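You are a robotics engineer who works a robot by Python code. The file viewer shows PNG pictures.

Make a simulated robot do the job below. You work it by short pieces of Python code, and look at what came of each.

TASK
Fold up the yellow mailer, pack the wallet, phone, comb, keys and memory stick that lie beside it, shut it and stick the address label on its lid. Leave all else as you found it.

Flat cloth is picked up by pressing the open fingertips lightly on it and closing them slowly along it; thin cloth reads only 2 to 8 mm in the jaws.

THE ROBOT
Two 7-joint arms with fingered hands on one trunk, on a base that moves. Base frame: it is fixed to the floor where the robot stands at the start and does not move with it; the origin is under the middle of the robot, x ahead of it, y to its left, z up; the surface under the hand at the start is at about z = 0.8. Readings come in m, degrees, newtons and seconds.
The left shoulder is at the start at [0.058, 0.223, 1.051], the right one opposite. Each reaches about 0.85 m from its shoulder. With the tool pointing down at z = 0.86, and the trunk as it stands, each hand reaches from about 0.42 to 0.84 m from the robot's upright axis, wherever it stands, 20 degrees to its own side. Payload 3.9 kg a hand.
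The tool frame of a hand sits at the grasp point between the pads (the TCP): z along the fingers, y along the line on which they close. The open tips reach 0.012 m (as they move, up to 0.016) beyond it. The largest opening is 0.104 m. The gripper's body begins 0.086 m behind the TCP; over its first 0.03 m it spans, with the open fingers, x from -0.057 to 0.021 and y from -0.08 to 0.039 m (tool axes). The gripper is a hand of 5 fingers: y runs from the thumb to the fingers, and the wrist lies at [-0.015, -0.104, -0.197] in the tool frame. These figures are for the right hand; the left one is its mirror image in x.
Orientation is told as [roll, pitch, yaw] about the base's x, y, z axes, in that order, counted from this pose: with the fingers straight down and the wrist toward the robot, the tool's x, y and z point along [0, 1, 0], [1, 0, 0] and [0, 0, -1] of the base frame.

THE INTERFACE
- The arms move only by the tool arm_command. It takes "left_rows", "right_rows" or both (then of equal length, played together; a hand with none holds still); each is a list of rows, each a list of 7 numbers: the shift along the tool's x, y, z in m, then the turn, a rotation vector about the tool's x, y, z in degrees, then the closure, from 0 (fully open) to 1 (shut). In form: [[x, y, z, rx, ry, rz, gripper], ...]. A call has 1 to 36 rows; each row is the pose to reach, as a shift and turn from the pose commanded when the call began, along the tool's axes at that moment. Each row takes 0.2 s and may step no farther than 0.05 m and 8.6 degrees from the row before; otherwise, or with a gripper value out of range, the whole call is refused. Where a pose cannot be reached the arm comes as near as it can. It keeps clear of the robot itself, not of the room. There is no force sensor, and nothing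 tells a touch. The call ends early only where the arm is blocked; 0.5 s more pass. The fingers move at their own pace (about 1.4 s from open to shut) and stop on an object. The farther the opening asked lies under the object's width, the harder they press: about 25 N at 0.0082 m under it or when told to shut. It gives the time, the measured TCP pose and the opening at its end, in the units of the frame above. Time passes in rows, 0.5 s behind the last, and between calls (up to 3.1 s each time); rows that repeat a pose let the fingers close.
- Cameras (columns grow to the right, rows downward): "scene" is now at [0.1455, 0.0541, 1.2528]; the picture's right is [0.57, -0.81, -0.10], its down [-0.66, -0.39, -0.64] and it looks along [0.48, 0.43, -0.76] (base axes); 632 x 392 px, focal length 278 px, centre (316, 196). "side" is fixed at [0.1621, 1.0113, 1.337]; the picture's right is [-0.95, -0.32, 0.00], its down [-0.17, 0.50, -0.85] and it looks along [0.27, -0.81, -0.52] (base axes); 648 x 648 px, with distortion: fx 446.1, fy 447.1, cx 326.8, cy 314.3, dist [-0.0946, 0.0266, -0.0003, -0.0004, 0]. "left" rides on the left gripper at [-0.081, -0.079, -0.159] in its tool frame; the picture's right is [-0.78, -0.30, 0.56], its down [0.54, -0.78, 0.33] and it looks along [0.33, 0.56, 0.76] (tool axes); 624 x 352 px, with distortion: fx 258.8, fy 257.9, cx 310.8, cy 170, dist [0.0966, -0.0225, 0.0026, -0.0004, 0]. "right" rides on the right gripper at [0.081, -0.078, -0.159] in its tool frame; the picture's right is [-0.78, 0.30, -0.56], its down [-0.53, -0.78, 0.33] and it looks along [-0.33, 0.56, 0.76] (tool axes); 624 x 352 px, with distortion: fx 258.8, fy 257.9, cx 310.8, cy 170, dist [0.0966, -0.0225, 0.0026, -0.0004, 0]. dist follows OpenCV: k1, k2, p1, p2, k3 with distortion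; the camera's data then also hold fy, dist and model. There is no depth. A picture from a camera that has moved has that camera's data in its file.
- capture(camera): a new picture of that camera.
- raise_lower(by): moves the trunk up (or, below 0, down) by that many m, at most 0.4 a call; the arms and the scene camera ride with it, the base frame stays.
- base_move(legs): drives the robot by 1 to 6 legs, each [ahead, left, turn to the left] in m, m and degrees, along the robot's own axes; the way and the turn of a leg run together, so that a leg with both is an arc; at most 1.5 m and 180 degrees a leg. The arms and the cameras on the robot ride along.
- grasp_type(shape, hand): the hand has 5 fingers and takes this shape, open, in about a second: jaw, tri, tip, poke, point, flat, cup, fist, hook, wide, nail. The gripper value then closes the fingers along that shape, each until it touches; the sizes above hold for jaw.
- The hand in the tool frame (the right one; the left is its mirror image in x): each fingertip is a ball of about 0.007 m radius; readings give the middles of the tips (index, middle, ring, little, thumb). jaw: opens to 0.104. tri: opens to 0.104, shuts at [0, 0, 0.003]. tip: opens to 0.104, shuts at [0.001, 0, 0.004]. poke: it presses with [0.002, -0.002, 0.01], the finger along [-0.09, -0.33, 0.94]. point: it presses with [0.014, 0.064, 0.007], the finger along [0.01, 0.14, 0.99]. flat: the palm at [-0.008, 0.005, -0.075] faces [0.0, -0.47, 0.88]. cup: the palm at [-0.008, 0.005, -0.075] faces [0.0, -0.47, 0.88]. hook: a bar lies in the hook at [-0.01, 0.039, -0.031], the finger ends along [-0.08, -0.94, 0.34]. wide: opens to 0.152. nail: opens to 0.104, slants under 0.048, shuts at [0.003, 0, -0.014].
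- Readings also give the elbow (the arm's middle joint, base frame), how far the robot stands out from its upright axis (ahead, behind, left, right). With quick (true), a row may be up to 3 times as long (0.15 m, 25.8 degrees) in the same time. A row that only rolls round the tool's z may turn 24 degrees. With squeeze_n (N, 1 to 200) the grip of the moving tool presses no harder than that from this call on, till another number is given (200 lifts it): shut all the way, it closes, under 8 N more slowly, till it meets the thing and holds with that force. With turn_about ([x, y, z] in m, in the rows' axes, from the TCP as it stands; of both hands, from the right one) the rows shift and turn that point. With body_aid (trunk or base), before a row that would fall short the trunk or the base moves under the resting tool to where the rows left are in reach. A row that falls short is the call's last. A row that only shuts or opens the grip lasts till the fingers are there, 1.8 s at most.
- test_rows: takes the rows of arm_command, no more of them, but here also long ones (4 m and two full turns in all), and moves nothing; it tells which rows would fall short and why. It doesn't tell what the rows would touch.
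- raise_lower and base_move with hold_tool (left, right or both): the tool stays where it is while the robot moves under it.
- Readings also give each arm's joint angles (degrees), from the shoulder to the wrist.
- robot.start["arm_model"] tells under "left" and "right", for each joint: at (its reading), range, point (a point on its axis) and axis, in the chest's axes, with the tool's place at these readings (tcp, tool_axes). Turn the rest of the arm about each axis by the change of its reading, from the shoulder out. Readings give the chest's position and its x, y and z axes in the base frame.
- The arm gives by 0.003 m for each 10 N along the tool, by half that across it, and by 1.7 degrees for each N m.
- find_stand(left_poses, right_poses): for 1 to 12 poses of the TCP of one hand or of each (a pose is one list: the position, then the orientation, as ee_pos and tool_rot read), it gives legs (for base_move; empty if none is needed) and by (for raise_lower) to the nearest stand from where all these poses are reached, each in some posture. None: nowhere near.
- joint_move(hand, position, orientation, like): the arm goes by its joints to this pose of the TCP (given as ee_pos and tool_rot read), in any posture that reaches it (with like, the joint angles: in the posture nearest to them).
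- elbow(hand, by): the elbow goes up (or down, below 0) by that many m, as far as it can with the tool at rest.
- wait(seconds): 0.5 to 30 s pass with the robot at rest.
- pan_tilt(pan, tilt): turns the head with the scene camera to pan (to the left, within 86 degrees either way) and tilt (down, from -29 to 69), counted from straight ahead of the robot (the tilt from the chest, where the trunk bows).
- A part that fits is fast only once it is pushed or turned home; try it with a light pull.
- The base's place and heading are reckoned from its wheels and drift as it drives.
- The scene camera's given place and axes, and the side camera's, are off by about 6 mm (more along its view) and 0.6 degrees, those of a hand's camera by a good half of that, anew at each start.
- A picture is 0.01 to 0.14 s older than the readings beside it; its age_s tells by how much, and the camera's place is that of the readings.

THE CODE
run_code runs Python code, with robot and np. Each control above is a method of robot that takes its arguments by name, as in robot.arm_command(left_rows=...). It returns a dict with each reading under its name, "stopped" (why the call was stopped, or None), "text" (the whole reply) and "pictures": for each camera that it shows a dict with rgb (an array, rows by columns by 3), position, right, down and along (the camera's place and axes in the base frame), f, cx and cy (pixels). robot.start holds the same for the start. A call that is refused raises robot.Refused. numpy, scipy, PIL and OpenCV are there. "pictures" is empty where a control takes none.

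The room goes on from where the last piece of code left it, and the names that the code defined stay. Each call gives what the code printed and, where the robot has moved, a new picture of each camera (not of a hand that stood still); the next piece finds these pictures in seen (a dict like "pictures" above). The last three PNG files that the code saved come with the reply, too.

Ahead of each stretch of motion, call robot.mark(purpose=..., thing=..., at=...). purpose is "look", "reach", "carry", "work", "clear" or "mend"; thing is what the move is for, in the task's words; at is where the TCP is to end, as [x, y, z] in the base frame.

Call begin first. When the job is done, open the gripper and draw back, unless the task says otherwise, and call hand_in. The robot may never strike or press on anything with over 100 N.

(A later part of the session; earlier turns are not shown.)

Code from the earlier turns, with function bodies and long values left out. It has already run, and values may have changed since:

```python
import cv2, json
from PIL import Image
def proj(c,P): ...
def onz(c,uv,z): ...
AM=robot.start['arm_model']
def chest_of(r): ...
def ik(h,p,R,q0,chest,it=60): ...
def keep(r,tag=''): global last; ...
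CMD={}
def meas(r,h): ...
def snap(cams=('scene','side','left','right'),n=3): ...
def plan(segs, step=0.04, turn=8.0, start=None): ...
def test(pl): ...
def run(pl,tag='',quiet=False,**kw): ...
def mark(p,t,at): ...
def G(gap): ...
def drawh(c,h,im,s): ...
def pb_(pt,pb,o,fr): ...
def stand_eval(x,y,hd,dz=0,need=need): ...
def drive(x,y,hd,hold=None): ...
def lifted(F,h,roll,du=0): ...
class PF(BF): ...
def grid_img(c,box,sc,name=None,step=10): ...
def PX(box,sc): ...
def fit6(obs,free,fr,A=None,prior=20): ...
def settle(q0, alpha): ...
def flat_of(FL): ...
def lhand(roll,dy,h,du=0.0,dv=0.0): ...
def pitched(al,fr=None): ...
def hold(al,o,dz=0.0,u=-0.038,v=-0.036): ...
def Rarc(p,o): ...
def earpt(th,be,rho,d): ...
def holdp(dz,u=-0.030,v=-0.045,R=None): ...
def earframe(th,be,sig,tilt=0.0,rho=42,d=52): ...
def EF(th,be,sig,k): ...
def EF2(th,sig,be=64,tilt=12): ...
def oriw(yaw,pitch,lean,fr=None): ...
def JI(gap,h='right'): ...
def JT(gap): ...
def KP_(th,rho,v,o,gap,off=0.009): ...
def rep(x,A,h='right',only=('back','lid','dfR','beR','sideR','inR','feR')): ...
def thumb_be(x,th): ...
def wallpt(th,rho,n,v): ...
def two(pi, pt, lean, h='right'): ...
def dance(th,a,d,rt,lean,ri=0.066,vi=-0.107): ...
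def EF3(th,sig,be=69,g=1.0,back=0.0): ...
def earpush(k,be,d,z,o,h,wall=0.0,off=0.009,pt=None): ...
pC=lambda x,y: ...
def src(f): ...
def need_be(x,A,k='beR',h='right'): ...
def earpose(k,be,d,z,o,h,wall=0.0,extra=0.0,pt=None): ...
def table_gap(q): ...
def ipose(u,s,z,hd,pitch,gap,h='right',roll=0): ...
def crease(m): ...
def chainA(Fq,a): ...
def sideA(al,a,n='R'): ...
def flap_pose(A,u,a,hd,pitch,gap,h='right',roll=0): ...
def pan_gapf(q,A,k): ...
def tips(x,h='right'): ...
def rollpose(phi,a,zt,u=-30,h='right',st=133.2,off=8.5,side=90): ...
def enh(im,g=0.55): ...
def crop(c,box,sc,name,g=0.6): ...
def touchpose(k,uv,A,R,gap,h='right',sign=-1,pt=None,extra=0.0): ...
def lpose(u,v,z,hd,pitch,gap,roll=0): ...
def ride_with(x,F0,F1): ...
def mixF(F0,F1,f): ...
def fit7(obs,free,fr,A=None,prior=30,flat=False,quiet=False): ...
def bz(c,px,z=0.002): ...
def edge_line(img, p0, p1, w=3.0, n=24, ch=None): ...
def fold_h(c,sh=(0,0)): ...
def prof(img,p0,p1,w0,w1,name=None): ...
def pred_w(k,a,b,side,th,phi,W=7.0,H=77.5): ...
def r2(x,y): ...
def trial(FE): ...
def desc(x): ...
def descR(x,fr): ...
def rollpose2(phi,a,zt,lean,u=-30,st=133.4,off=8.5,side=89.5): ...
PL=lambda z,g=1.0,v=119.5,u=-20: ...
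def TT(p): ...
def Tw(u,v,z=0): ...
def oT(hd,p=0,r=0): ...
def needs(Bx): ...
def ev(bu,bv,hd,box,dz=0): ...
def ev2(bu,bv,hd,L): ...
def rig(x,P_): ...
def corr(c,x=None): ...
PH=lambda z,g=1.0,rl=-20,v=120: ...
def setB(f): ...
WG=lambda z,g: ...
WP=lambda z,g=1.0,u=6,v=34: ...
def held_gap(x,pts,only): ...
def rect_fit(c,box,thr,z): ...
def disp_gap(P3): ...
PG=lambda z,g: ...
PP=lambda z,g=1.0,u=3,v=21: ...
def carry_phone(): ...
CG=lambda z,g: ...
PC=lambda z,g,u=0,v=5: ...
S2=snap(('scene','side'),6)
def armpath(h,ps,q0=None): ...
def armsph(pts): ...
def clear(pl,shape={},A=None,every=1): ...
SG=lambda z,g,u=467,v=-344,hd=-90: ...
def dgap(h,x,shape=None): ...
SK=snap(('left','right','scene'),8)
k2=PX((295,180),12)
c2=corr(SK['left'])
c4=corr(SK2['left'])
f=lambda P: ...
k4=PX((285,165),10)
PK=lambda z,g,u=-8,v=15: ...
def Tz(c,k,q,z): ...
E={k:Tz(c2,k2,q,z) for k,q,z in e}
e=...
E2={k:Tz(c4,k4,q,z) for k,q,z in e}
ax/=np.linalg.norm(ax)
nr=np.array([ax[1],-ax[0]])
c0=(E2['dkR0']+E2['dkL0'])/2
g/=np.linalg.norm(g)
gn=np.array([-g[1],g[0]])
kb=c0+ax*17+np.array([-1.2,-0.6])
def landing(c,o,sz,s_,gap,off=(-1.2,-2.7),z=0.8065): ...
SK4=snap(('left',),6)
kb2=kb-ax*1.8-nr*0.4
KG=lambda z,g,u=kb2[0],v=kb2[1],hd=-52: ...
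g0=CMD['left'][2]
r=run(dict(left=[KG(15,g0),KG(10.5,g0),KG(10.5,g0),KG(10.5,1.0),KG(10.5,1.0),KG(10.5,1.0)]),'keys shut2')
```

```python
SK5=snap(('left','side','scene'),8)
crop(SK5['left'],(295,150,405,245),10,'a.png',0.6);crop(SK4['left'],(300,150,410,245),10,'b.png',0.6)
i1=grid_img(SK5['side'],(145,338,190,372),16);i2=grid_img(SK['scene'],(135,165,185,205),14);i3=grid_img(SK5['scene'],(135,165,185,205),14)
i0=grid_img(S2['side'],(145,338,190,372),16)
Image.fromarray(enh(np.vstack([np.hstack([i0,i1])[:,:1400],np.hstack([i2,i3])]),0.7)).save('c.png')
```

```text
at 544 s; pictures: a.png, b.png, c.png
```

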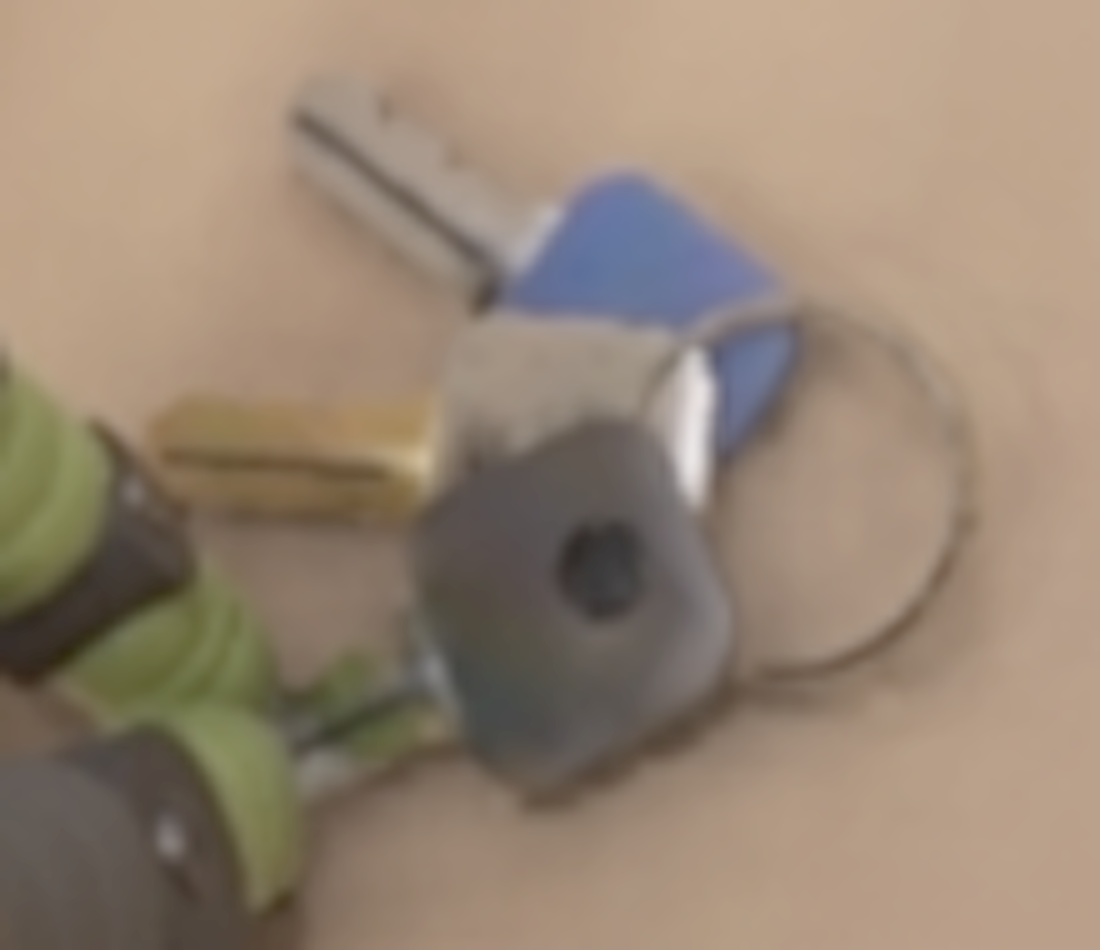

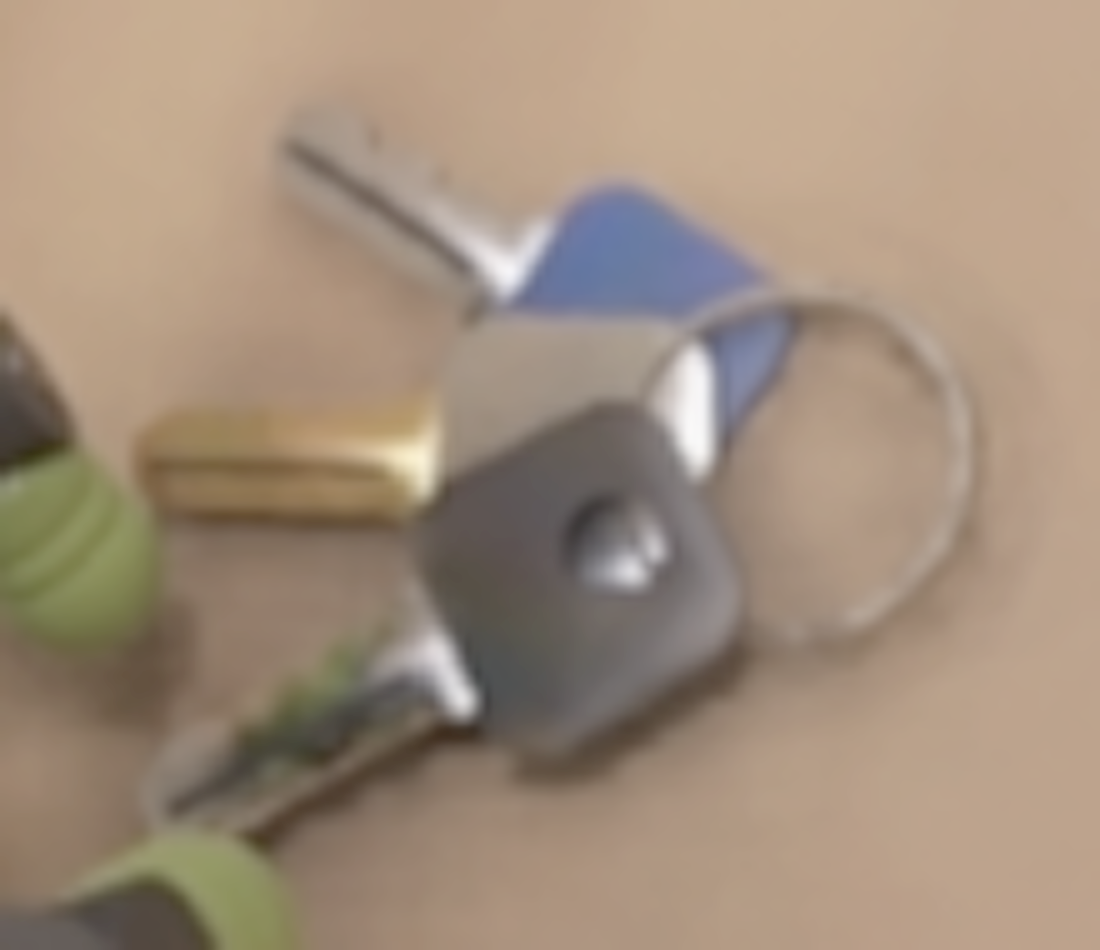

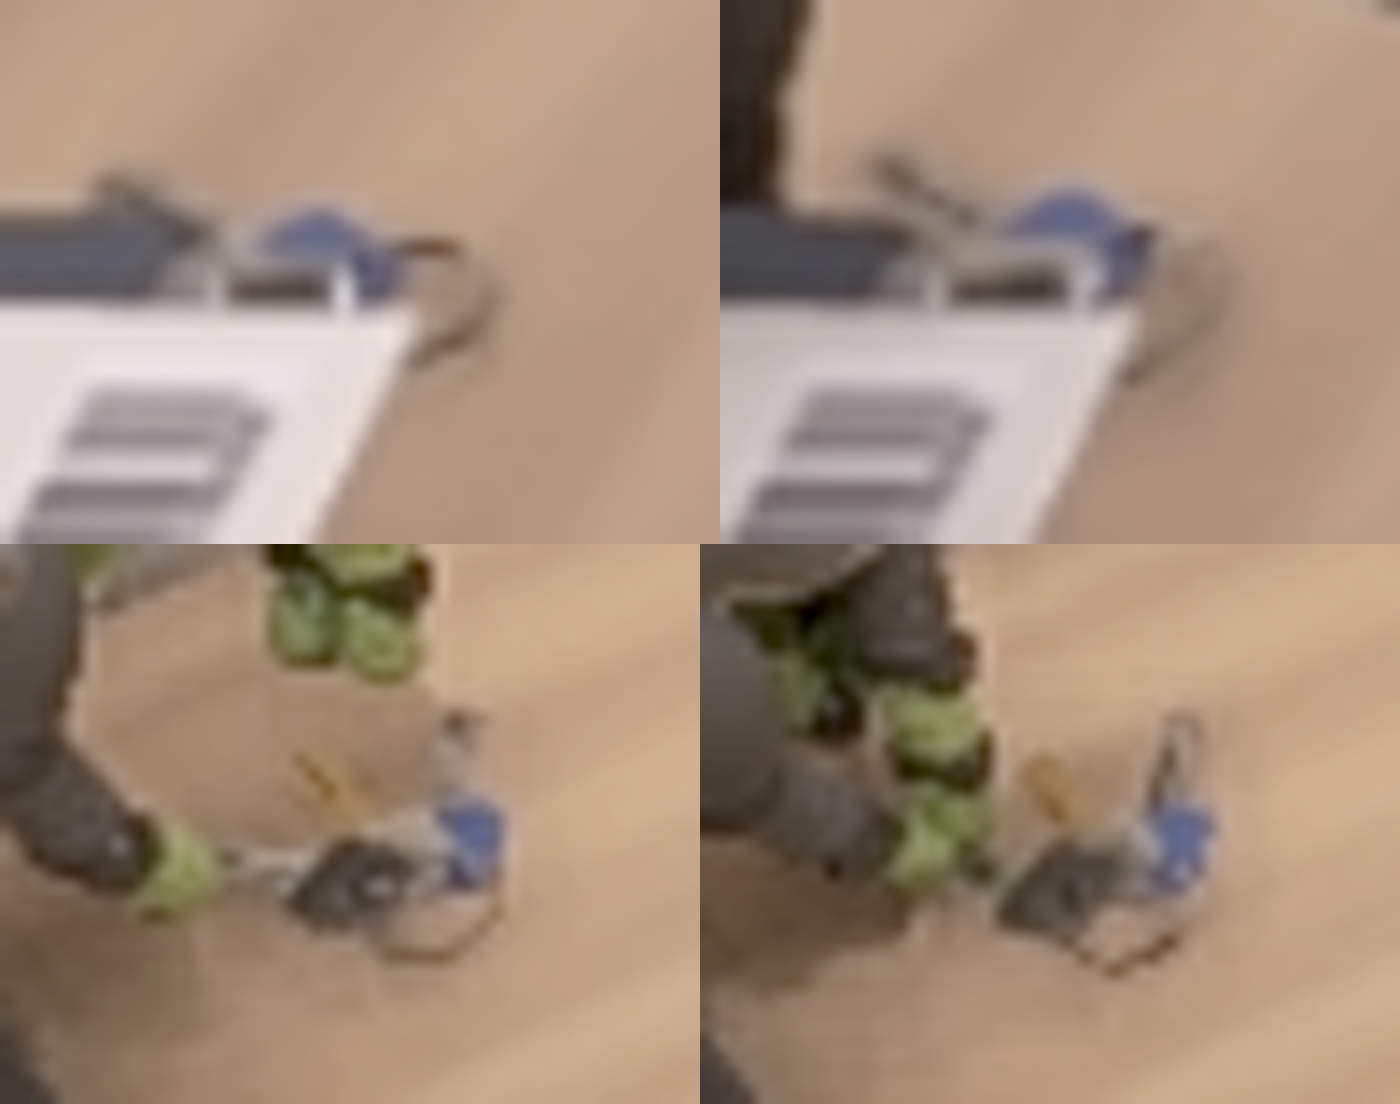

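```python
sd_=corr(SK5['side']);sc0=corr(S2['scene'])
print('table near corner',TT(onz(sd_,[(449.5,622),(0,552),(441,480),(436,430)],0.8005)))
print('marker',TT(onz(sc0,[(165,223.5),(109,249)],0.8085)),TT(onz(sd_,[(213,371),(182,422)],0.8085)))
print('robot',TT([last['robot x, y, heading'][0],last['robot x, y, heading'][1],0.8005]),{k:v for k,v in last.items() if 'stands' in k or 'out' in k})
ch=chest_of(last);q0=np.array([-4,37,-16,114,5,-74,55.])
for v in (560,620,680,740,800):
    for hd in (-40,0,40):
        q=q0.copy()
        for f in np.linspace(0,1,8):
            q,e,m,pts=ik('left',Tw(585+(245-585)*f,374+(v-374)*f,8),oT(hd*f),q,ch,it=25)
        print(v,hd,'e%.4f m%.0f'%(e,m),q.round(),'elbow',TT(pts[3])[0].round())
print(np.array(AM['left']['range']).round().tolist())
```

```text
table near corner [[252.2 716.9   0. ]
 [809.  725.5   0. ]
 [250.7 522.6   0. ]
 [252.6 423.5   0. ]]
marker [[660.8 333.    8. ]
 [672.4 468.6   8. ]] [[661.2 339.9   8. ]
 [665.  474.8   8. ]]
robot [[ 88.3 273.9   0. ]] {"left joints allow a turn about the tool's z of": [20.0, -110.0], 'stands out': [0.666, 0.322, 0.5, 0.421]}
560 -40 e0.3483 m1 [-65.   5.  33. 137. -54.  24.  74.] elbow [-27. 634. 300.]
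560 0 e0.2839 m1 [-65.  -3.  20. 143.   0. -12.  35.] elbow [-51. 592. 297.]
560 40 e0.1571 m1 [-65.  14.  -3. 143. -43. -63. 104.] elbow [ -2. 663. 300.]
620 -40 e0.0049 m1 [-65. -12.  55. 121. -94.  63.  98.] elbow [-71. 555. 305.]
620 0 e0.0380 m1 [-65. -22.  49. 129.  68. -40. -46.] elbow [-86. 499. 310.]
620 40 e0.0805 m1 [-65. -22.  33. 137.   1. -35.  40.] elbow [-86. 494. 307.]
680 -40 e0.0001 m2 [-64.  -6.  62. 112. -88.  68.  93.] elbow [-56. 585. 298.]
680 0 e0.0001 m3 [-63. -20.  60. 121.  77. -47. -52.] elbow [-80. 511. 302.]
680 40 e0.0251 m1 [-65. -22.  47. 131.  23. -36.  23.] elbow [-86. 498. 309.]
740 -40 e0.0001 m11 [-55.  -2.  74. 100.  90. -80. -91.] elbow [-24. 596. 261.]
740 0 e0.0001 m7 [-59. -14.  69. 111.  82. -54. -57.] elbow [-61. 541. 279.]
740 40 e0.0001 m1 [-65. -18.  56. 123.  37. -37.  14.] elbow [-81. 524. 307.]
800 -40 e0.0000 m13 [-53.   6.  79.  87.  91. -86. -97.] elbow [  7. 631. 254.]
800 0 e0.0001 m12 [-54.  -7.  78. 100.  84. -62. -62.] elbow [-32. 572. 256.]
800 40 e0.0001 m4 [-62. -12.  64. 114.  49. -39.   3.] elbow [-64. 554. 291.]
[[-66.0, 170.0], [-23.0, 147.0], [-147.0, 147.0], [2.0, 144.0], [-164.0, 164.0], [-115.0, 115.0], [-172.0, 172.0]]
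at 544 s; pictures: none, as the robot has not moved
```

```python
gk=G(0.011)
def IX(u,v,z,hd=-52,pt=-8,g=gk,y=0.0125):
    R=oT(hd,pt);return (Tw(u,v,z)-R@np.array([-0.0005,y,0.004]),R,g)
for v_,hd in ((725,-60),(725,-75),(725,-90)):
  for u_ in (480,560):
    q=np.array(last['left_joint angles'])
    way=[IX(768,296,8),IX(650,262,8),IX(560,350,8),IX(u_,550,8,(hd-52)/2),IX(u_,v_,8,hd)]
    for x in plan([dict(left=w) for w in way])['left']: q,e,m,pts=ik('left',x[0],x[1],q,ch,it=14)
    print(u_,v_,hd,'e%.4f m%.0f'%(e,m),q.round(),TT(pts[3])[0].round())
mark('mend','keys',IX(768,295,8)[0])
pl=plan([dict(left=KG(22,1.0),n=1),dict(left=IX(768.5,295.5,19),n=4)])
r=run(pl,'to ring');print(r['left_fingertips'])
SK6=snap(('left',),6);landing(SK6['left'],np.array([255,160]),110,9,0.011,off=(0,0),z=0.8055)
```

```text
480 725 -60 e0.0000 m2 [-64.  49.  46.  88. 104. -57. -79.] [176. 771. 349.]
560 725 -60 e0.0000 m12 [-54.  63.  34.  74. 113. -55. -80.] [261. 771. 359.]
480 725 -75 e0.0000 m3 [-63.  54.  43.  84. 108. -63. -94.] [202. 775. 356.]
560 725 -75 e0.0000 m18 [-48.  67.  28.  69. 115. -63. -96.] [285. 766. 358.]
480 725 -90 e0.0000 m4 [ -62.   59.   40.   80.  111.  -68. -107.] [230. 777. 365.]
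560 725 -90 e0.0000 m24 [ -42.   72.   18.   63.  120.  -69. -110.] [314. 760. 367.]
t 545.9 rows 5
  left box [192.7 364.1  23.5] err mm [ 1.   0.  -1.2] rot err 0.4 gap 0.0121 q [40.6, 33.7, -28.0, 59.4, 53.2, -62.5, -22.6]
  right box [ 215.7 -345.9   34.1] err mm [ 0.1  0.  -0.1] rot err 0.0 gap 0.0296 q [75.3, 26.2, -107.7, 46.6, 55.2, -64.3, 101.0]
[[-0.0002, 0.0124, 0.0039], [0.0092, -0.0041, -0.0467], [0.0247, -0.0066, -0.0549], [0.0366, -0.0082, -0.0624], [-0.0006, -0.0129, 0.0029]]
at 546 s; pictures: scene, left, side, a.png
```

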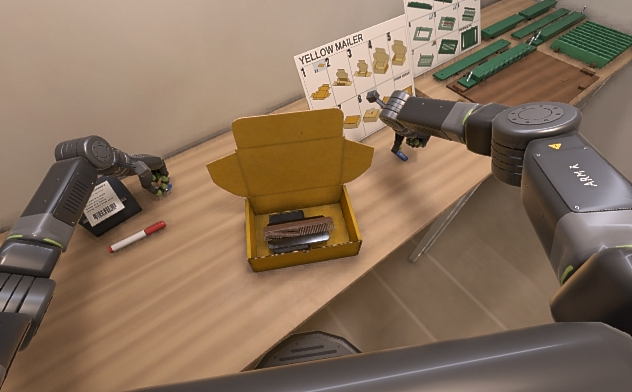

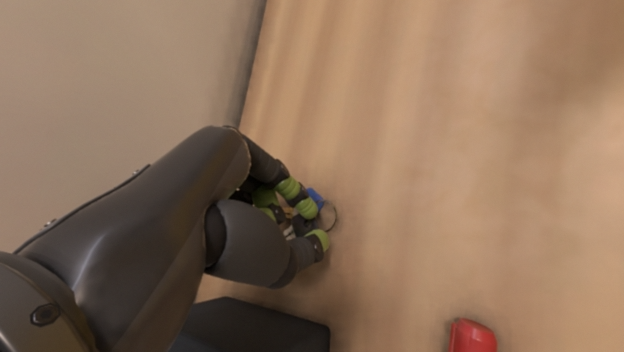

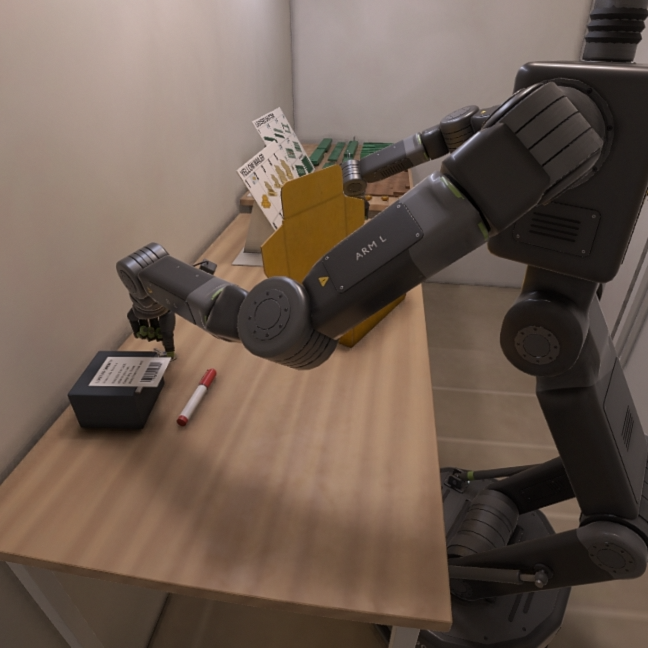

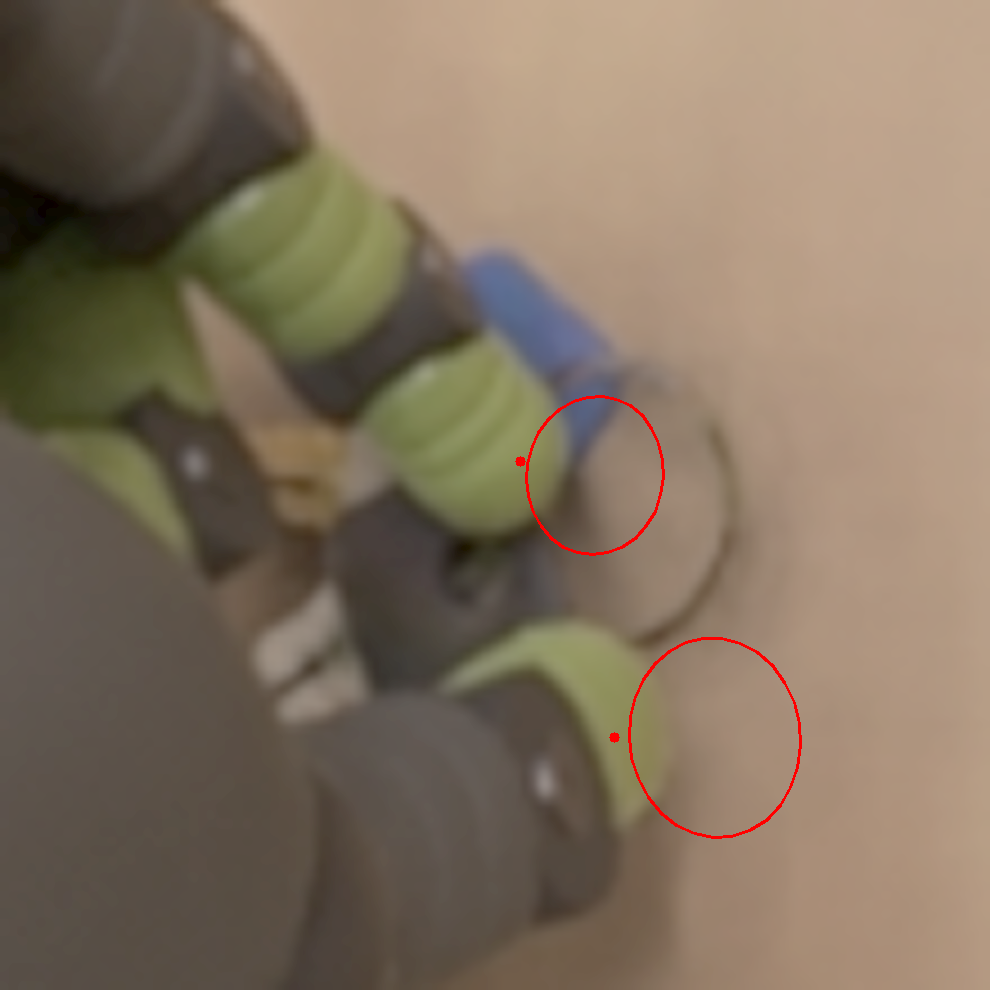

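```python
c6=corr(SK6['left']);k6=PX((255,160),9)
d=TT(onz(c6,k6(650,520),0.8055))[0]-TT(onz(c6,k6(565,472),0.8055))[0];print(d)
ri=np.array([768.5,295.5])+d[:2];print(ri)
pl=plan([dict(left=IX(*ri,16)),dict(left=IX(*ri,8.5)),dict(left=IX(*ri,8.5))])
r=run(pl,'into ring');p,R=meas(r,'left');print(TT(np.array(r['left_fingertips'])[[0,4]]@R.T+p))
SK7=snap(('left',),6);crop(SK7['left'],(245,150,365,270),8,'a.png',0.6)
```

```text
[-9.3  2.7  0. ]
[759.2 298.2]
t 546.7 rows 3
  left box [183.8 363.4  15. ] err mm [1.7 1.  0.8] rot err 0.2 gap 0.0121 q [38.4, 34.1, -27.8, 61.1, 53.0, -61.5, -21.9]
  right box [ 215.8 -345.8   34.2] err mm [ 0.2  0.2 -0. ] rot err 0.0 gap 0.0296 q [75.2, 26.1, -107.7, 46.5, 55.2, -64.3, 100.9]
[[761.4 298.6   9.4]
 [745.7 318.   13.9]]
at 547 s; pictures: scene, left, side, a.png
```

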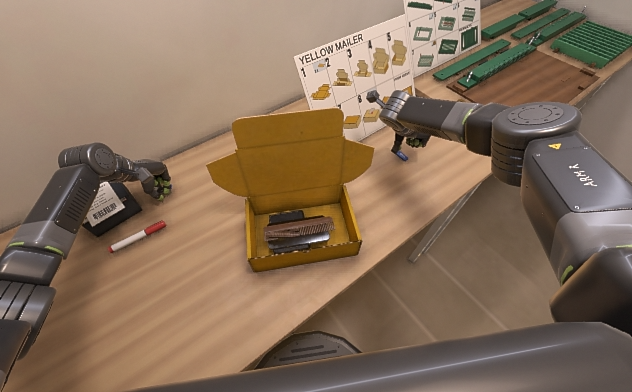

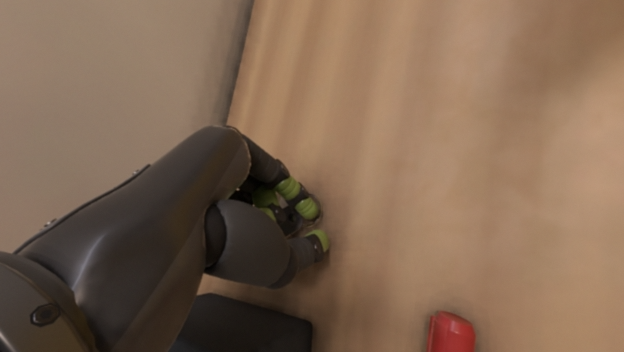

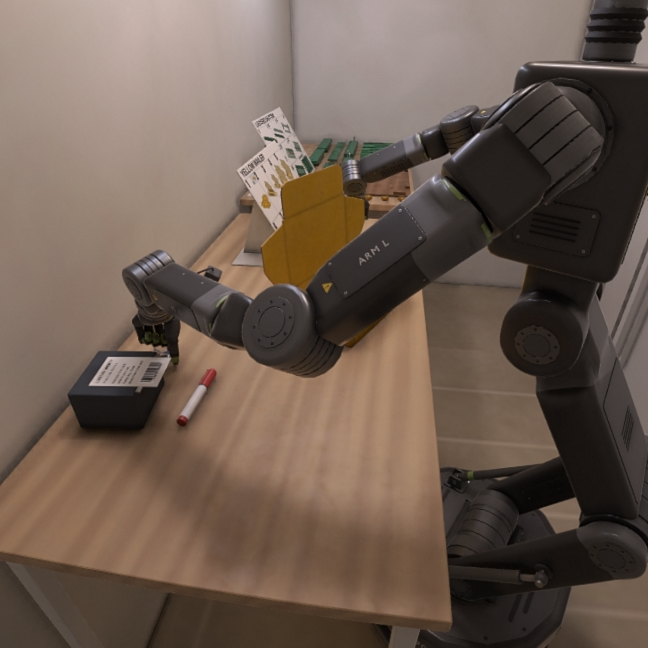

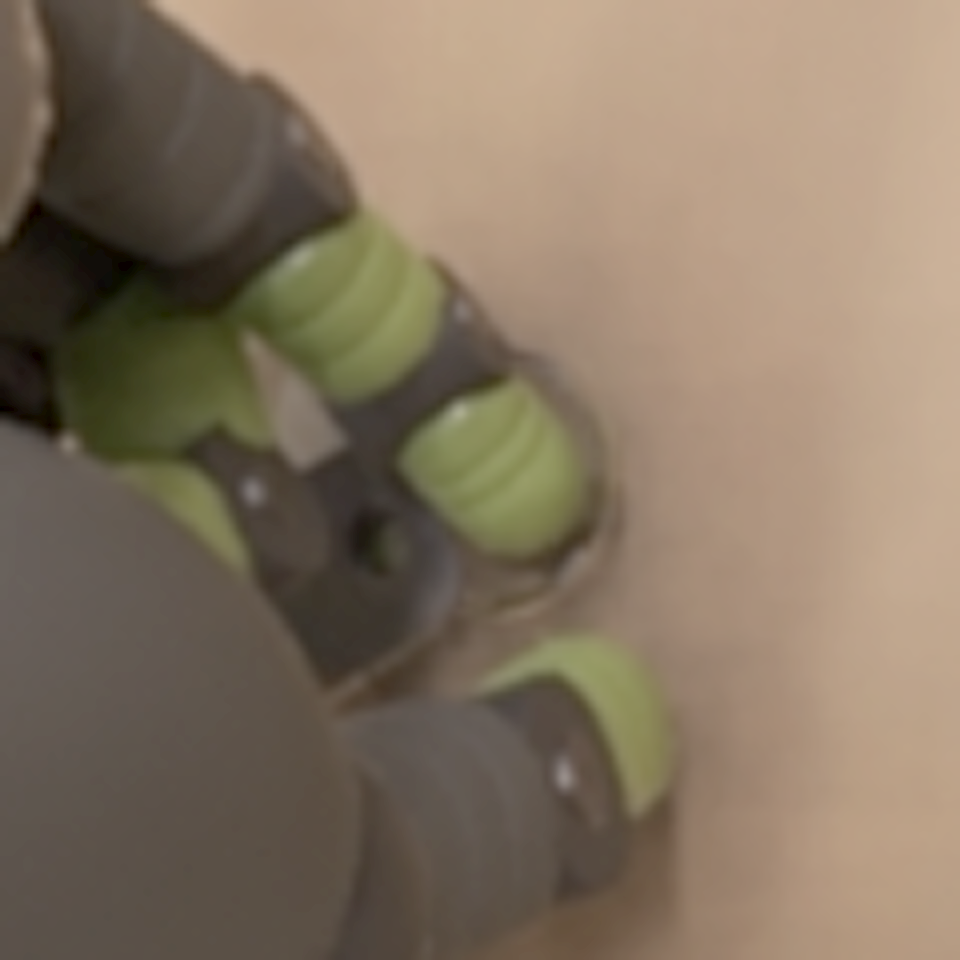

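```python
mark('carry','keys',IX(560,722,7.5)[0])
pl=plan([dict(left=IX(ri[0]-1,ri[1]-0.5,7.3)),dict(left=IX(748,289,7.3),step=0.012),dict(left=IX(705,265,7.3),step=0.022),dict(left=IX(670,258,7.3),step=0.022)])
r=run(pl,'drag1');p,R=meas(r,'left');print(TT(np.array(r['left_fingertips'])[[0,4]]@R.T+p))
SK7=snap(('left',),4);crop(SK7['left'],(245,150,365,270),8,'a.png',0.6)
```

```text
t 548.8 rows 8
  left box [123.8 286.9  13.9] err mm [3.7 0.3 0.9] rot err 0.5 gap 0.0106 q [27.4, 35.3, -29.1, 84.3, 43.7, -65.0, -3.4]
  right box [ 215.4 -346.    34.3] err mm [-0.2 -0.   0.1] rot err 0.1 gap 0.0296 q [75.2, 26.0, -107.7, 46.3, 55.3, -64.3, 100.8]
[[675.1 255.2   7.1]
 [657.9 276.2  12.7]]
at 549 s; pictures: scene, left, side, a.png
```

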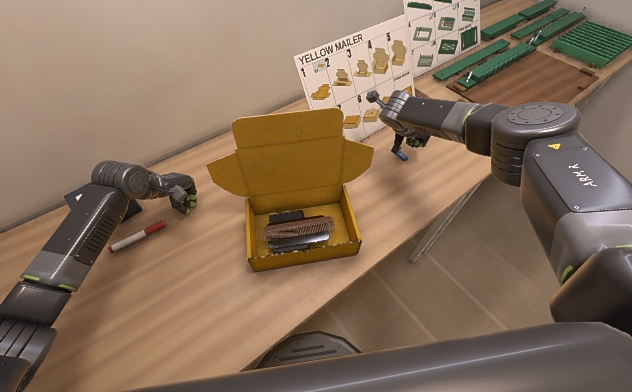

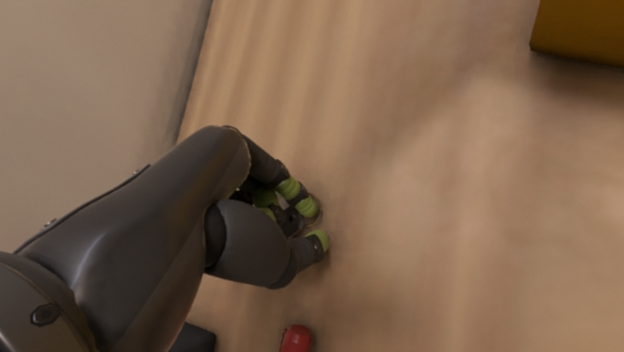

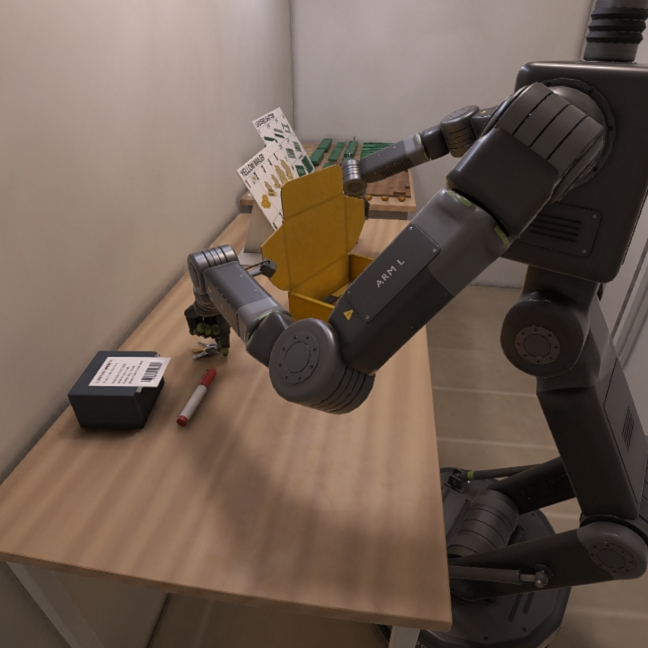

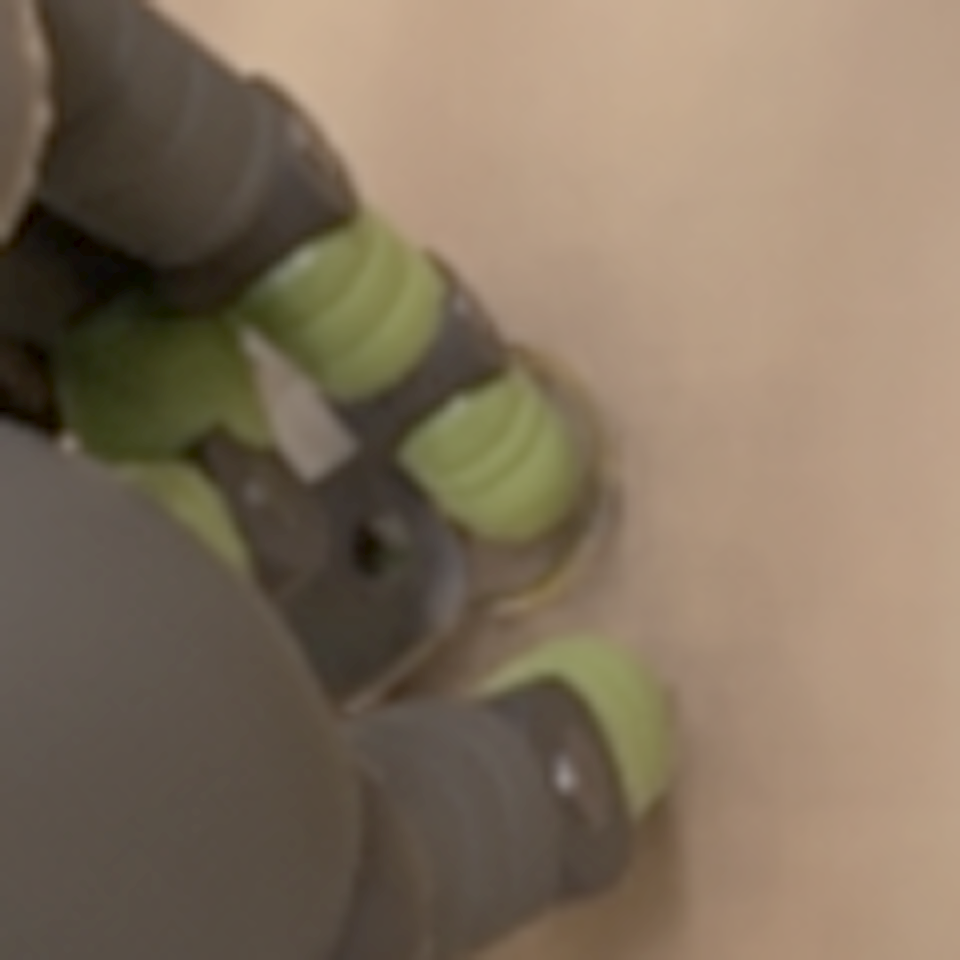

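```python
SK8=snap(('left','side','scene'),10)
crop(SK8['side'],(182,325,242,370),18,'a.png',0.7);crop(SK8['scene'],(165,180,215,225),18,'b.png',0.6);crop(SK8['left'],(275,180,340,245),15,'c.png',0.5)
```

```text
at 549 s; pictures: a.png, b.png, c.png
```

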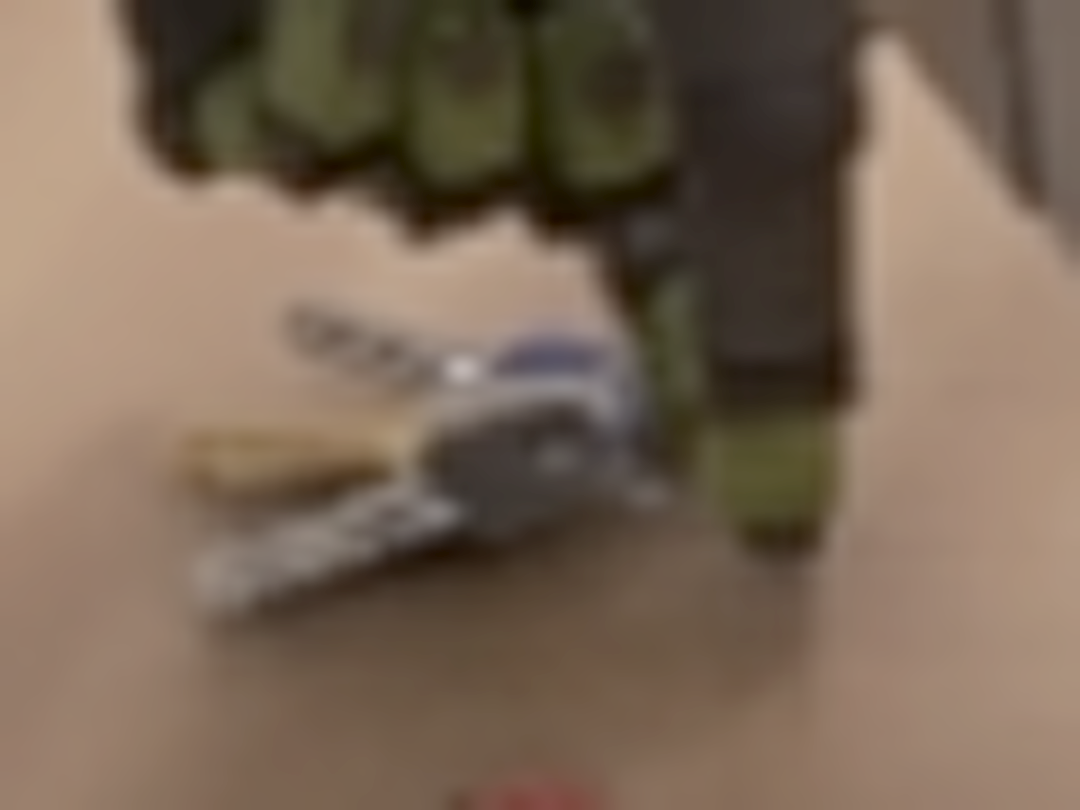

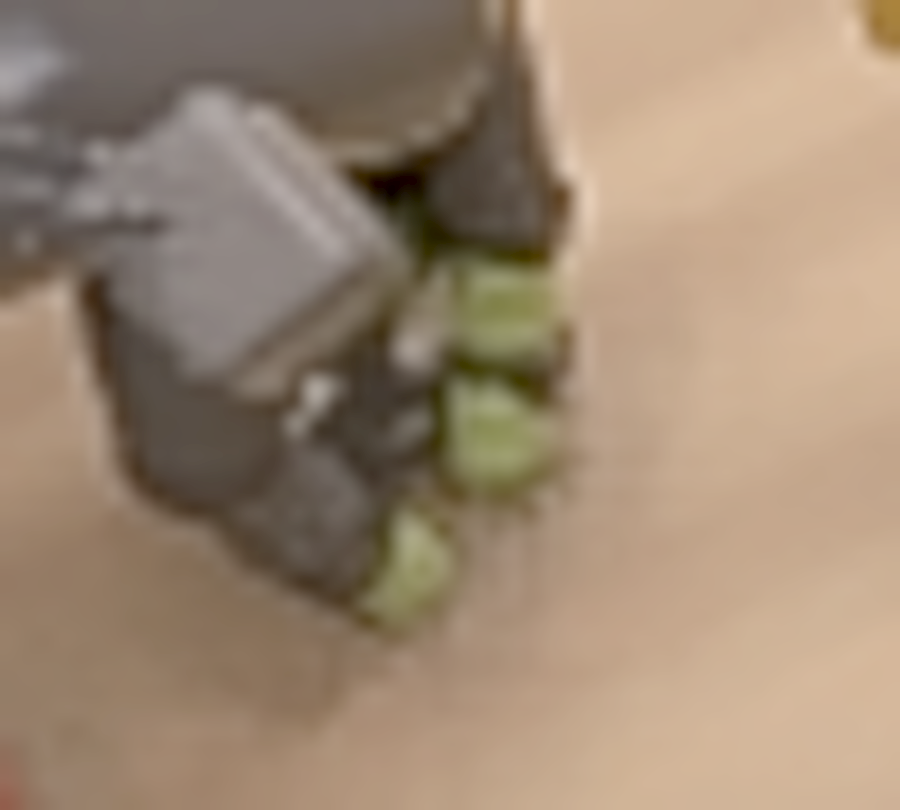

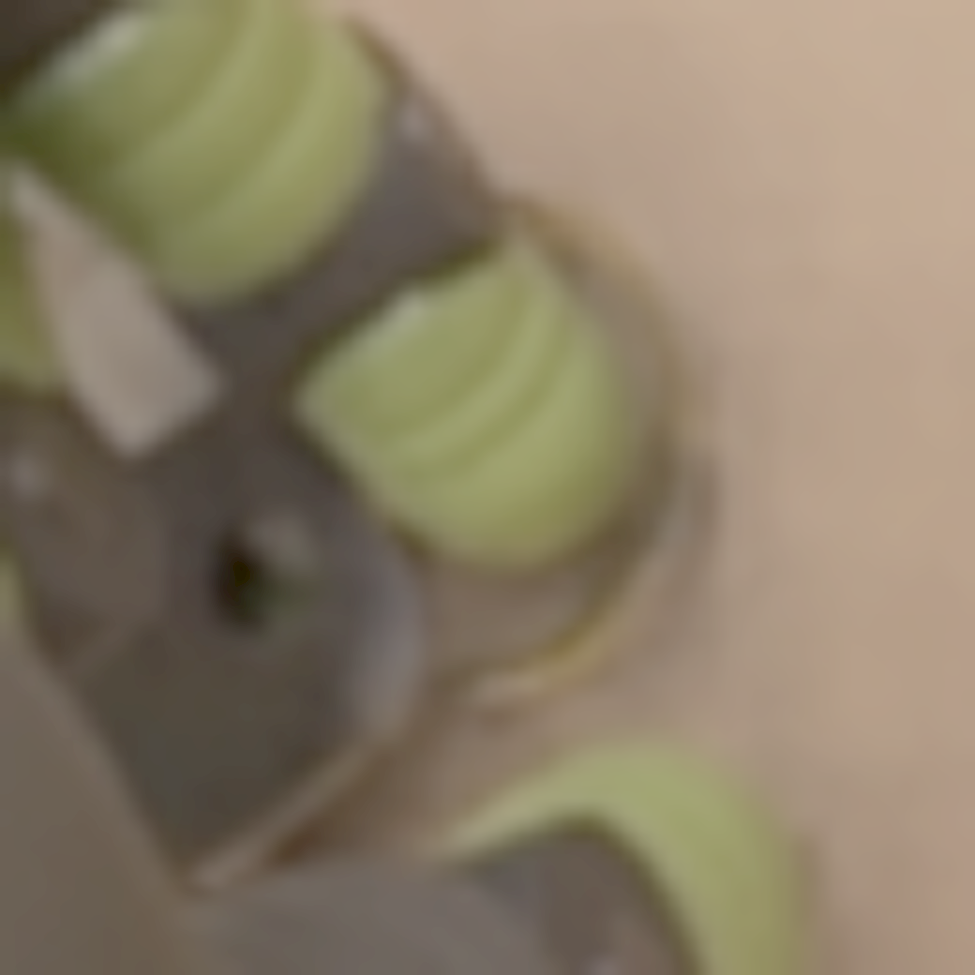

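```python
def Rflat(d,tilt=0,thumb_up=False):
    # fingers point along T heading d, tilt = degrees below horizontal
    return oT(d+180,-(90-tilt)) if thumb_up else oT(d,90-tilt)
rng=np.random.default_rng(0);rg=np.array(AM['left']['range']);ch=chest_of(last)
def bestik(h,p,R,n=10,ch=None,seeds=()):
    ch=ch or chest_of(last);rg=np.array(AM[h]['range']);out=[]
    for q0 in list(seeds)+[rg.mean(1)+(rng.random(7)-0.5)*(rg[:,1]-rg[:,0])*0.7 for _ in range(n)]:
        q,e,m,pts=ik(h,p,R,q0,ch,it=50)
        out.append((e>1e-3,-m if e<=1e-3 else e,q,e,m,pts))
    out.sort(key=lambda o:o[:2]);return out[0][2:]
for tu in (False,True):
  for u_ in (420,520,620):
    for d,tilt in ((-25,15),(-40,15),(-55,15)):
        q,e,m,pts=bestik('left',Tw(u_,735,5),Rflat(d,tilt,tu),n=5,seeds=[np.array([-40,60,25,80,100,-60,-70.])])
        print(tu,u_,d,tilt,'e%.3f m%.0f'%(e,m),q.round(),'elb',TT(pts[3])[0].round(),'wr',TT(pts[5])[0].round())
```

```text
False 420 -25 15 e0.000 m5 [-24.  24.  60.  23. -26. 110.  47.] elb [179. 646. 183.] wr [229. 840. -45.]
False 420 -40 15 e0.053 m3 [ -22.   28.   75.   20.  131. -112. -126.] elb [201. 661. 192.] wr [249. 874. -18.]
False 420 -55 15 e0.109 m2 [-21.  32.  79.  20. -61. 113.  58.] elb [214. 674. 202.] wr [270. 900.   9.]
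False 520 -25 15 e0.006 m5 [  -7.   31.  102.   14.  102. -110. -131.] elb [264. 643. 185.] wr [327. 836. -40.]
False 520 -40 15 e0.037 m1 [  -8.   40.   98.    3.   97. -114. -131.] elb [281. 678. 217.] wr [344. 864. -14.]
False 520 -55 15 e0.083 m9 [-21.  42.  26.  20.  -8. 106.  56.] elb [256. 692. 224.] wr [367. 885.  19.]
False 620 -25 15 e0.029 m1 [   2.   40.  106.    3.   90. -101. -136.] elb [317. 657. 214.] wr [418. 821. -21.]
False 620 -40 15 e0.066 m1 [   4.   43.  118.    3.   65. -108. -130.] elb [324. 667. 225.] wr [437. 839.   3.]
False 620 -55 15 e0.096 m1 [  2.  49. -79.   3.  73. 114.  50.] elb [328. 661. 222.] wr [444. 861.  26.]
True 420 -25 15 e0.000 m23 [ -31.   -0.   79.   97. -113.   80.  -76.] elb [ 70. 559. 170.] wr [266. 790. 157.]
True 420 -40 15 e0.000 m22 [124.  89. 125.  89. -99. -59.  -2.] elb [364. 749. 439.] wr [285. 828. 157.]
True 420 -55 15 e0.000 m15 [ 120.   89.  132.   80. -115.  -59.    1.] elb [361. 750. 436.] wr [314. 860. 157.]
True 520 -25 15 e0.000 m35 [ -26.   12.   69.   91. -117.   74.  -66.] elb [128. 602. 166.] wr [366. 790. 157.]
True 520 -40 15 e0.000 m35 [ -29.   20.   67.   81. -108.   80.  -80.] elb [148. 642. 185.] wr [385. 828. 157.]
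True 520 -55 15 e0.000 m33 [ -27.   90.  -65.   70. -131.  -51.   22.] elb [364. 748. 434.] wr [414. 860. 157.]
True 620 -25 15 e0.000 m14 [  58.   92. -133.   79.   67.   26. -152.] elb [362. 750. 439.] wr [466. 790. 157.]
True 620 -40 15 e0.000 m33 [-11.  29.  64.  67.  60. -82.  99.] elb [250. 639. 180.] wr [485. 829. 157.]
True 620 -55 15 e0.000 m32 [ -13.   41.   54.   52. -107.   83.  -95.] elb [278. 681. 219.] wr [514. 860. 157.]
at 549 s; pictures: none, as the robot has not moved
```

```python
pl=plan([dict(left=IX(615,257,7.2),step=0.028),dict(left=IX(582,268,7.2),step=0.035),dict(left=IX(565,305,7.2),step=0.042),dict(left=IX(562,640,7.2),step=0.042),dict(left=IX(562,675,7.2),step=0.02)])
clear(pl,dict(left='nail'),every=3)
t=test(pl)
if 'short' not in t['text']:
    r=run(pl,'drag2');p,R=meas(r,'left');print(TT(np.array(r['left_fingertips'])[[0,4]]@R.T+p))
    SK9=snap(('left','side'),6);crop(SK9['side'],(60,470,260,620),6,'a.png',0.7)
```

```text
left
  0 [636. 267.  13.] hand dfL 76 arm dfL 106 disp 101 tab 15 e0.0000 m49 [ 24.  37. -29.  90.  42. -66.   0.]
  3 [558. 315.  13.] hand dfL 92 arm dfL 164 disp 135 tab 15 e0.0000 m35 [  8.  46. -25. 109.  40. -64.   9.]
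  6 [557. 440.  13.] hand dfL 209 arm dfL 285 disp 115 tab 15 e0.0000 m34 [-15.  65. -11. 110.  57. -46.   1.]
  9 [556. 566.  13.] hand dfL 332 arm dfL 409 disp 136 tab 15 e0.0000 m5 [-61.  77.  23. 102.  89. -27. -27.]
  12 [555. 667.  13.] hand dfL 432 arm dfL 509 disp 201 tab 15 e0.0000 m5 [-61.  66.  33.  89. 105. -40. -57.]
  13 [555. 685.  13.] hand dfL 450 arm dfL 527 disp 213 tab 15 e0.0000 m6 [-60.  64.  34.  86. 107. -43. -61.]
TEST 14 every row is in reach
left fingertips at the last pose, as now bent (base frame): [[0.424, 0.769, 0.805], [0.422, 0.783, 0.859], [0.431, 0.797, 0.867], [0.438, 0.805, 0.874], [0.404, 0.787, 0.811]]
t 552.0 rows 14
  left box [-161.4  612.1   15.2] err mm [0.8 0.2 2.3] rot err 0.5 gap 0.0116 q [-51.2, 56.8, 36.6, 88.2, 95.3, -52.3, -57.4]
  right box [ 215.3 -345.    36.4] err mm [-0.3  1.   2.2] rot err 0.1 gap 0.0296 q [75.4, 26.2, -107.6, 46.5, 55.4, -64.4, 100.7]
[[562.8 674.1   8.6]
 [547.2 694.4  14.1]]
at 552 s; pictures: scene, left, side, a.png
```

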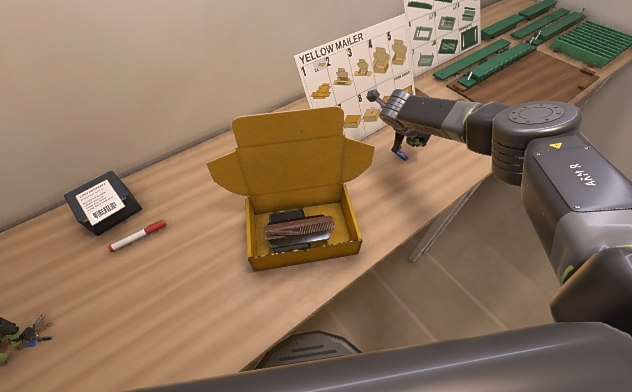

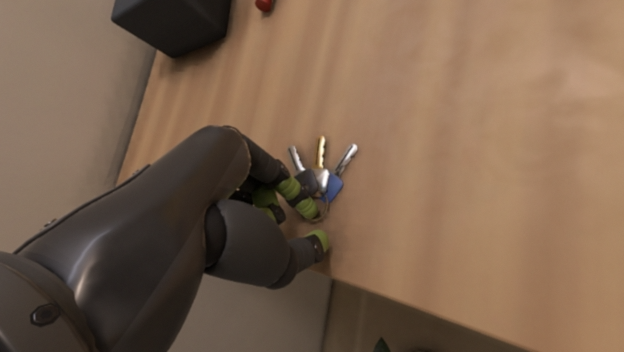

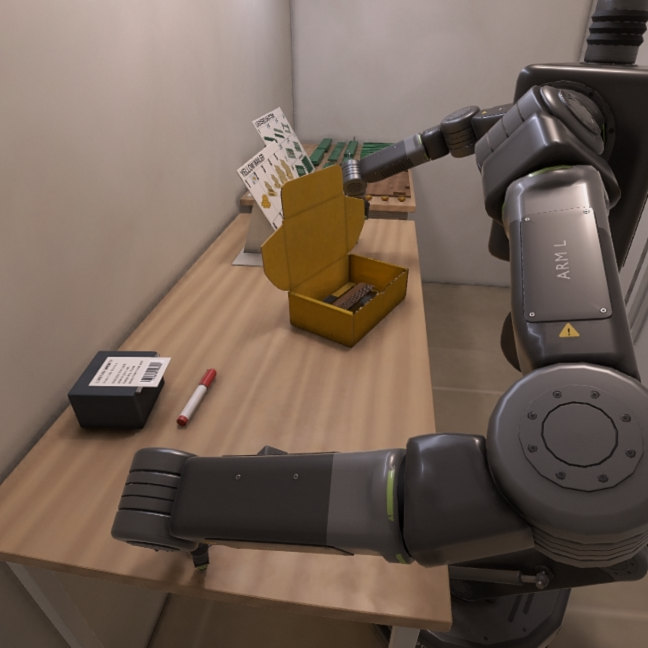

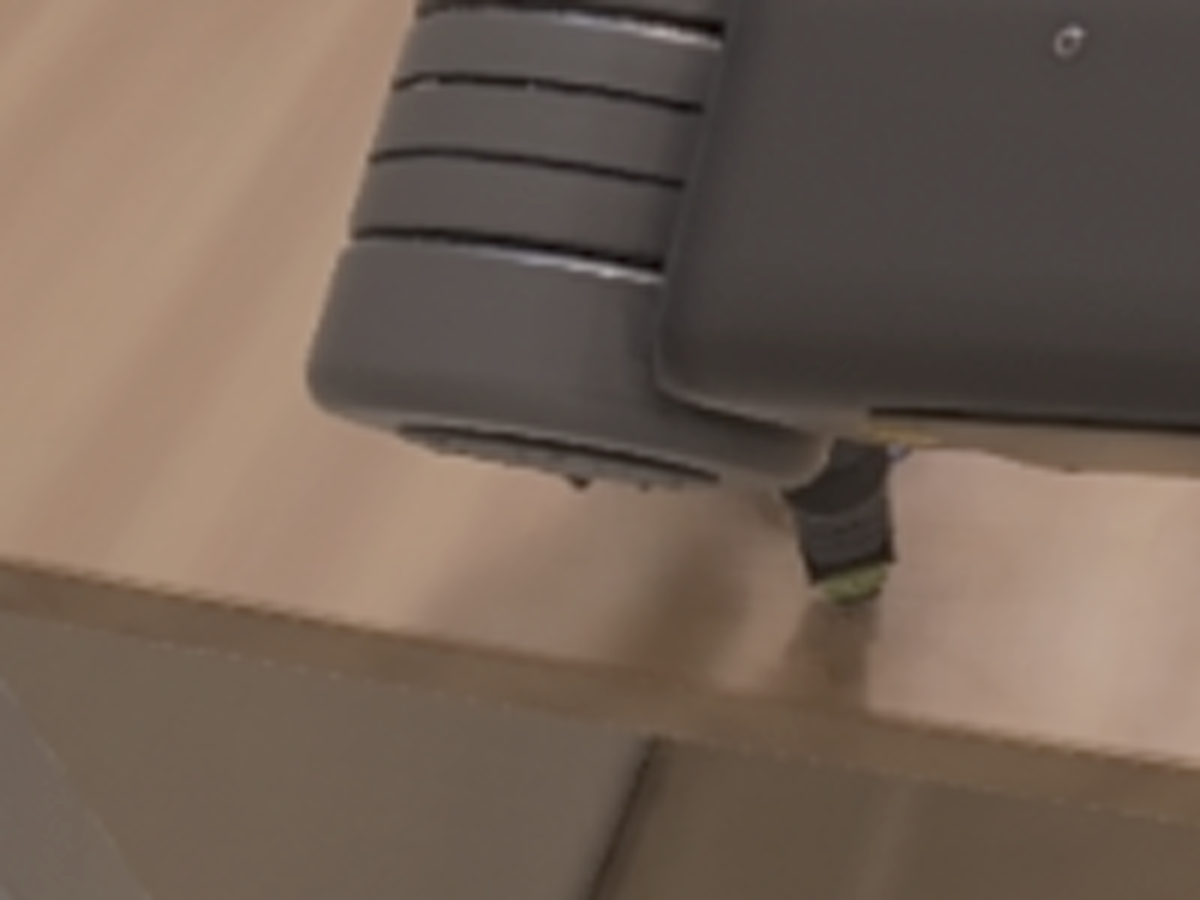

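```python
crop(SK9['left'],(275,125,375,285),7,'a.png',0.6);crop(SK9['left'],(285,180,345,240),16,'b.png',0.5);crop(SK9['scene'] if 'scene' in SK9 else dict(seen['scene']),(0,300,70,370),12,'c.png',0.6)
c9=corr(SK9['left'])
print(TT(onz(c9,[(332,278),(400,302),(480,333),(311,269)],0.8005)))
print(last['chest position'])
```

```text
[[539.7 717.1   0. ]
 [493.5 716.6   0. ]
 [454.5 717.    0. ]
 [557.6 716.1   0. ]]
[0.0127, 0.2945, 1.2493]
at 552 s; pictures: a.png, b.png, c.png
```

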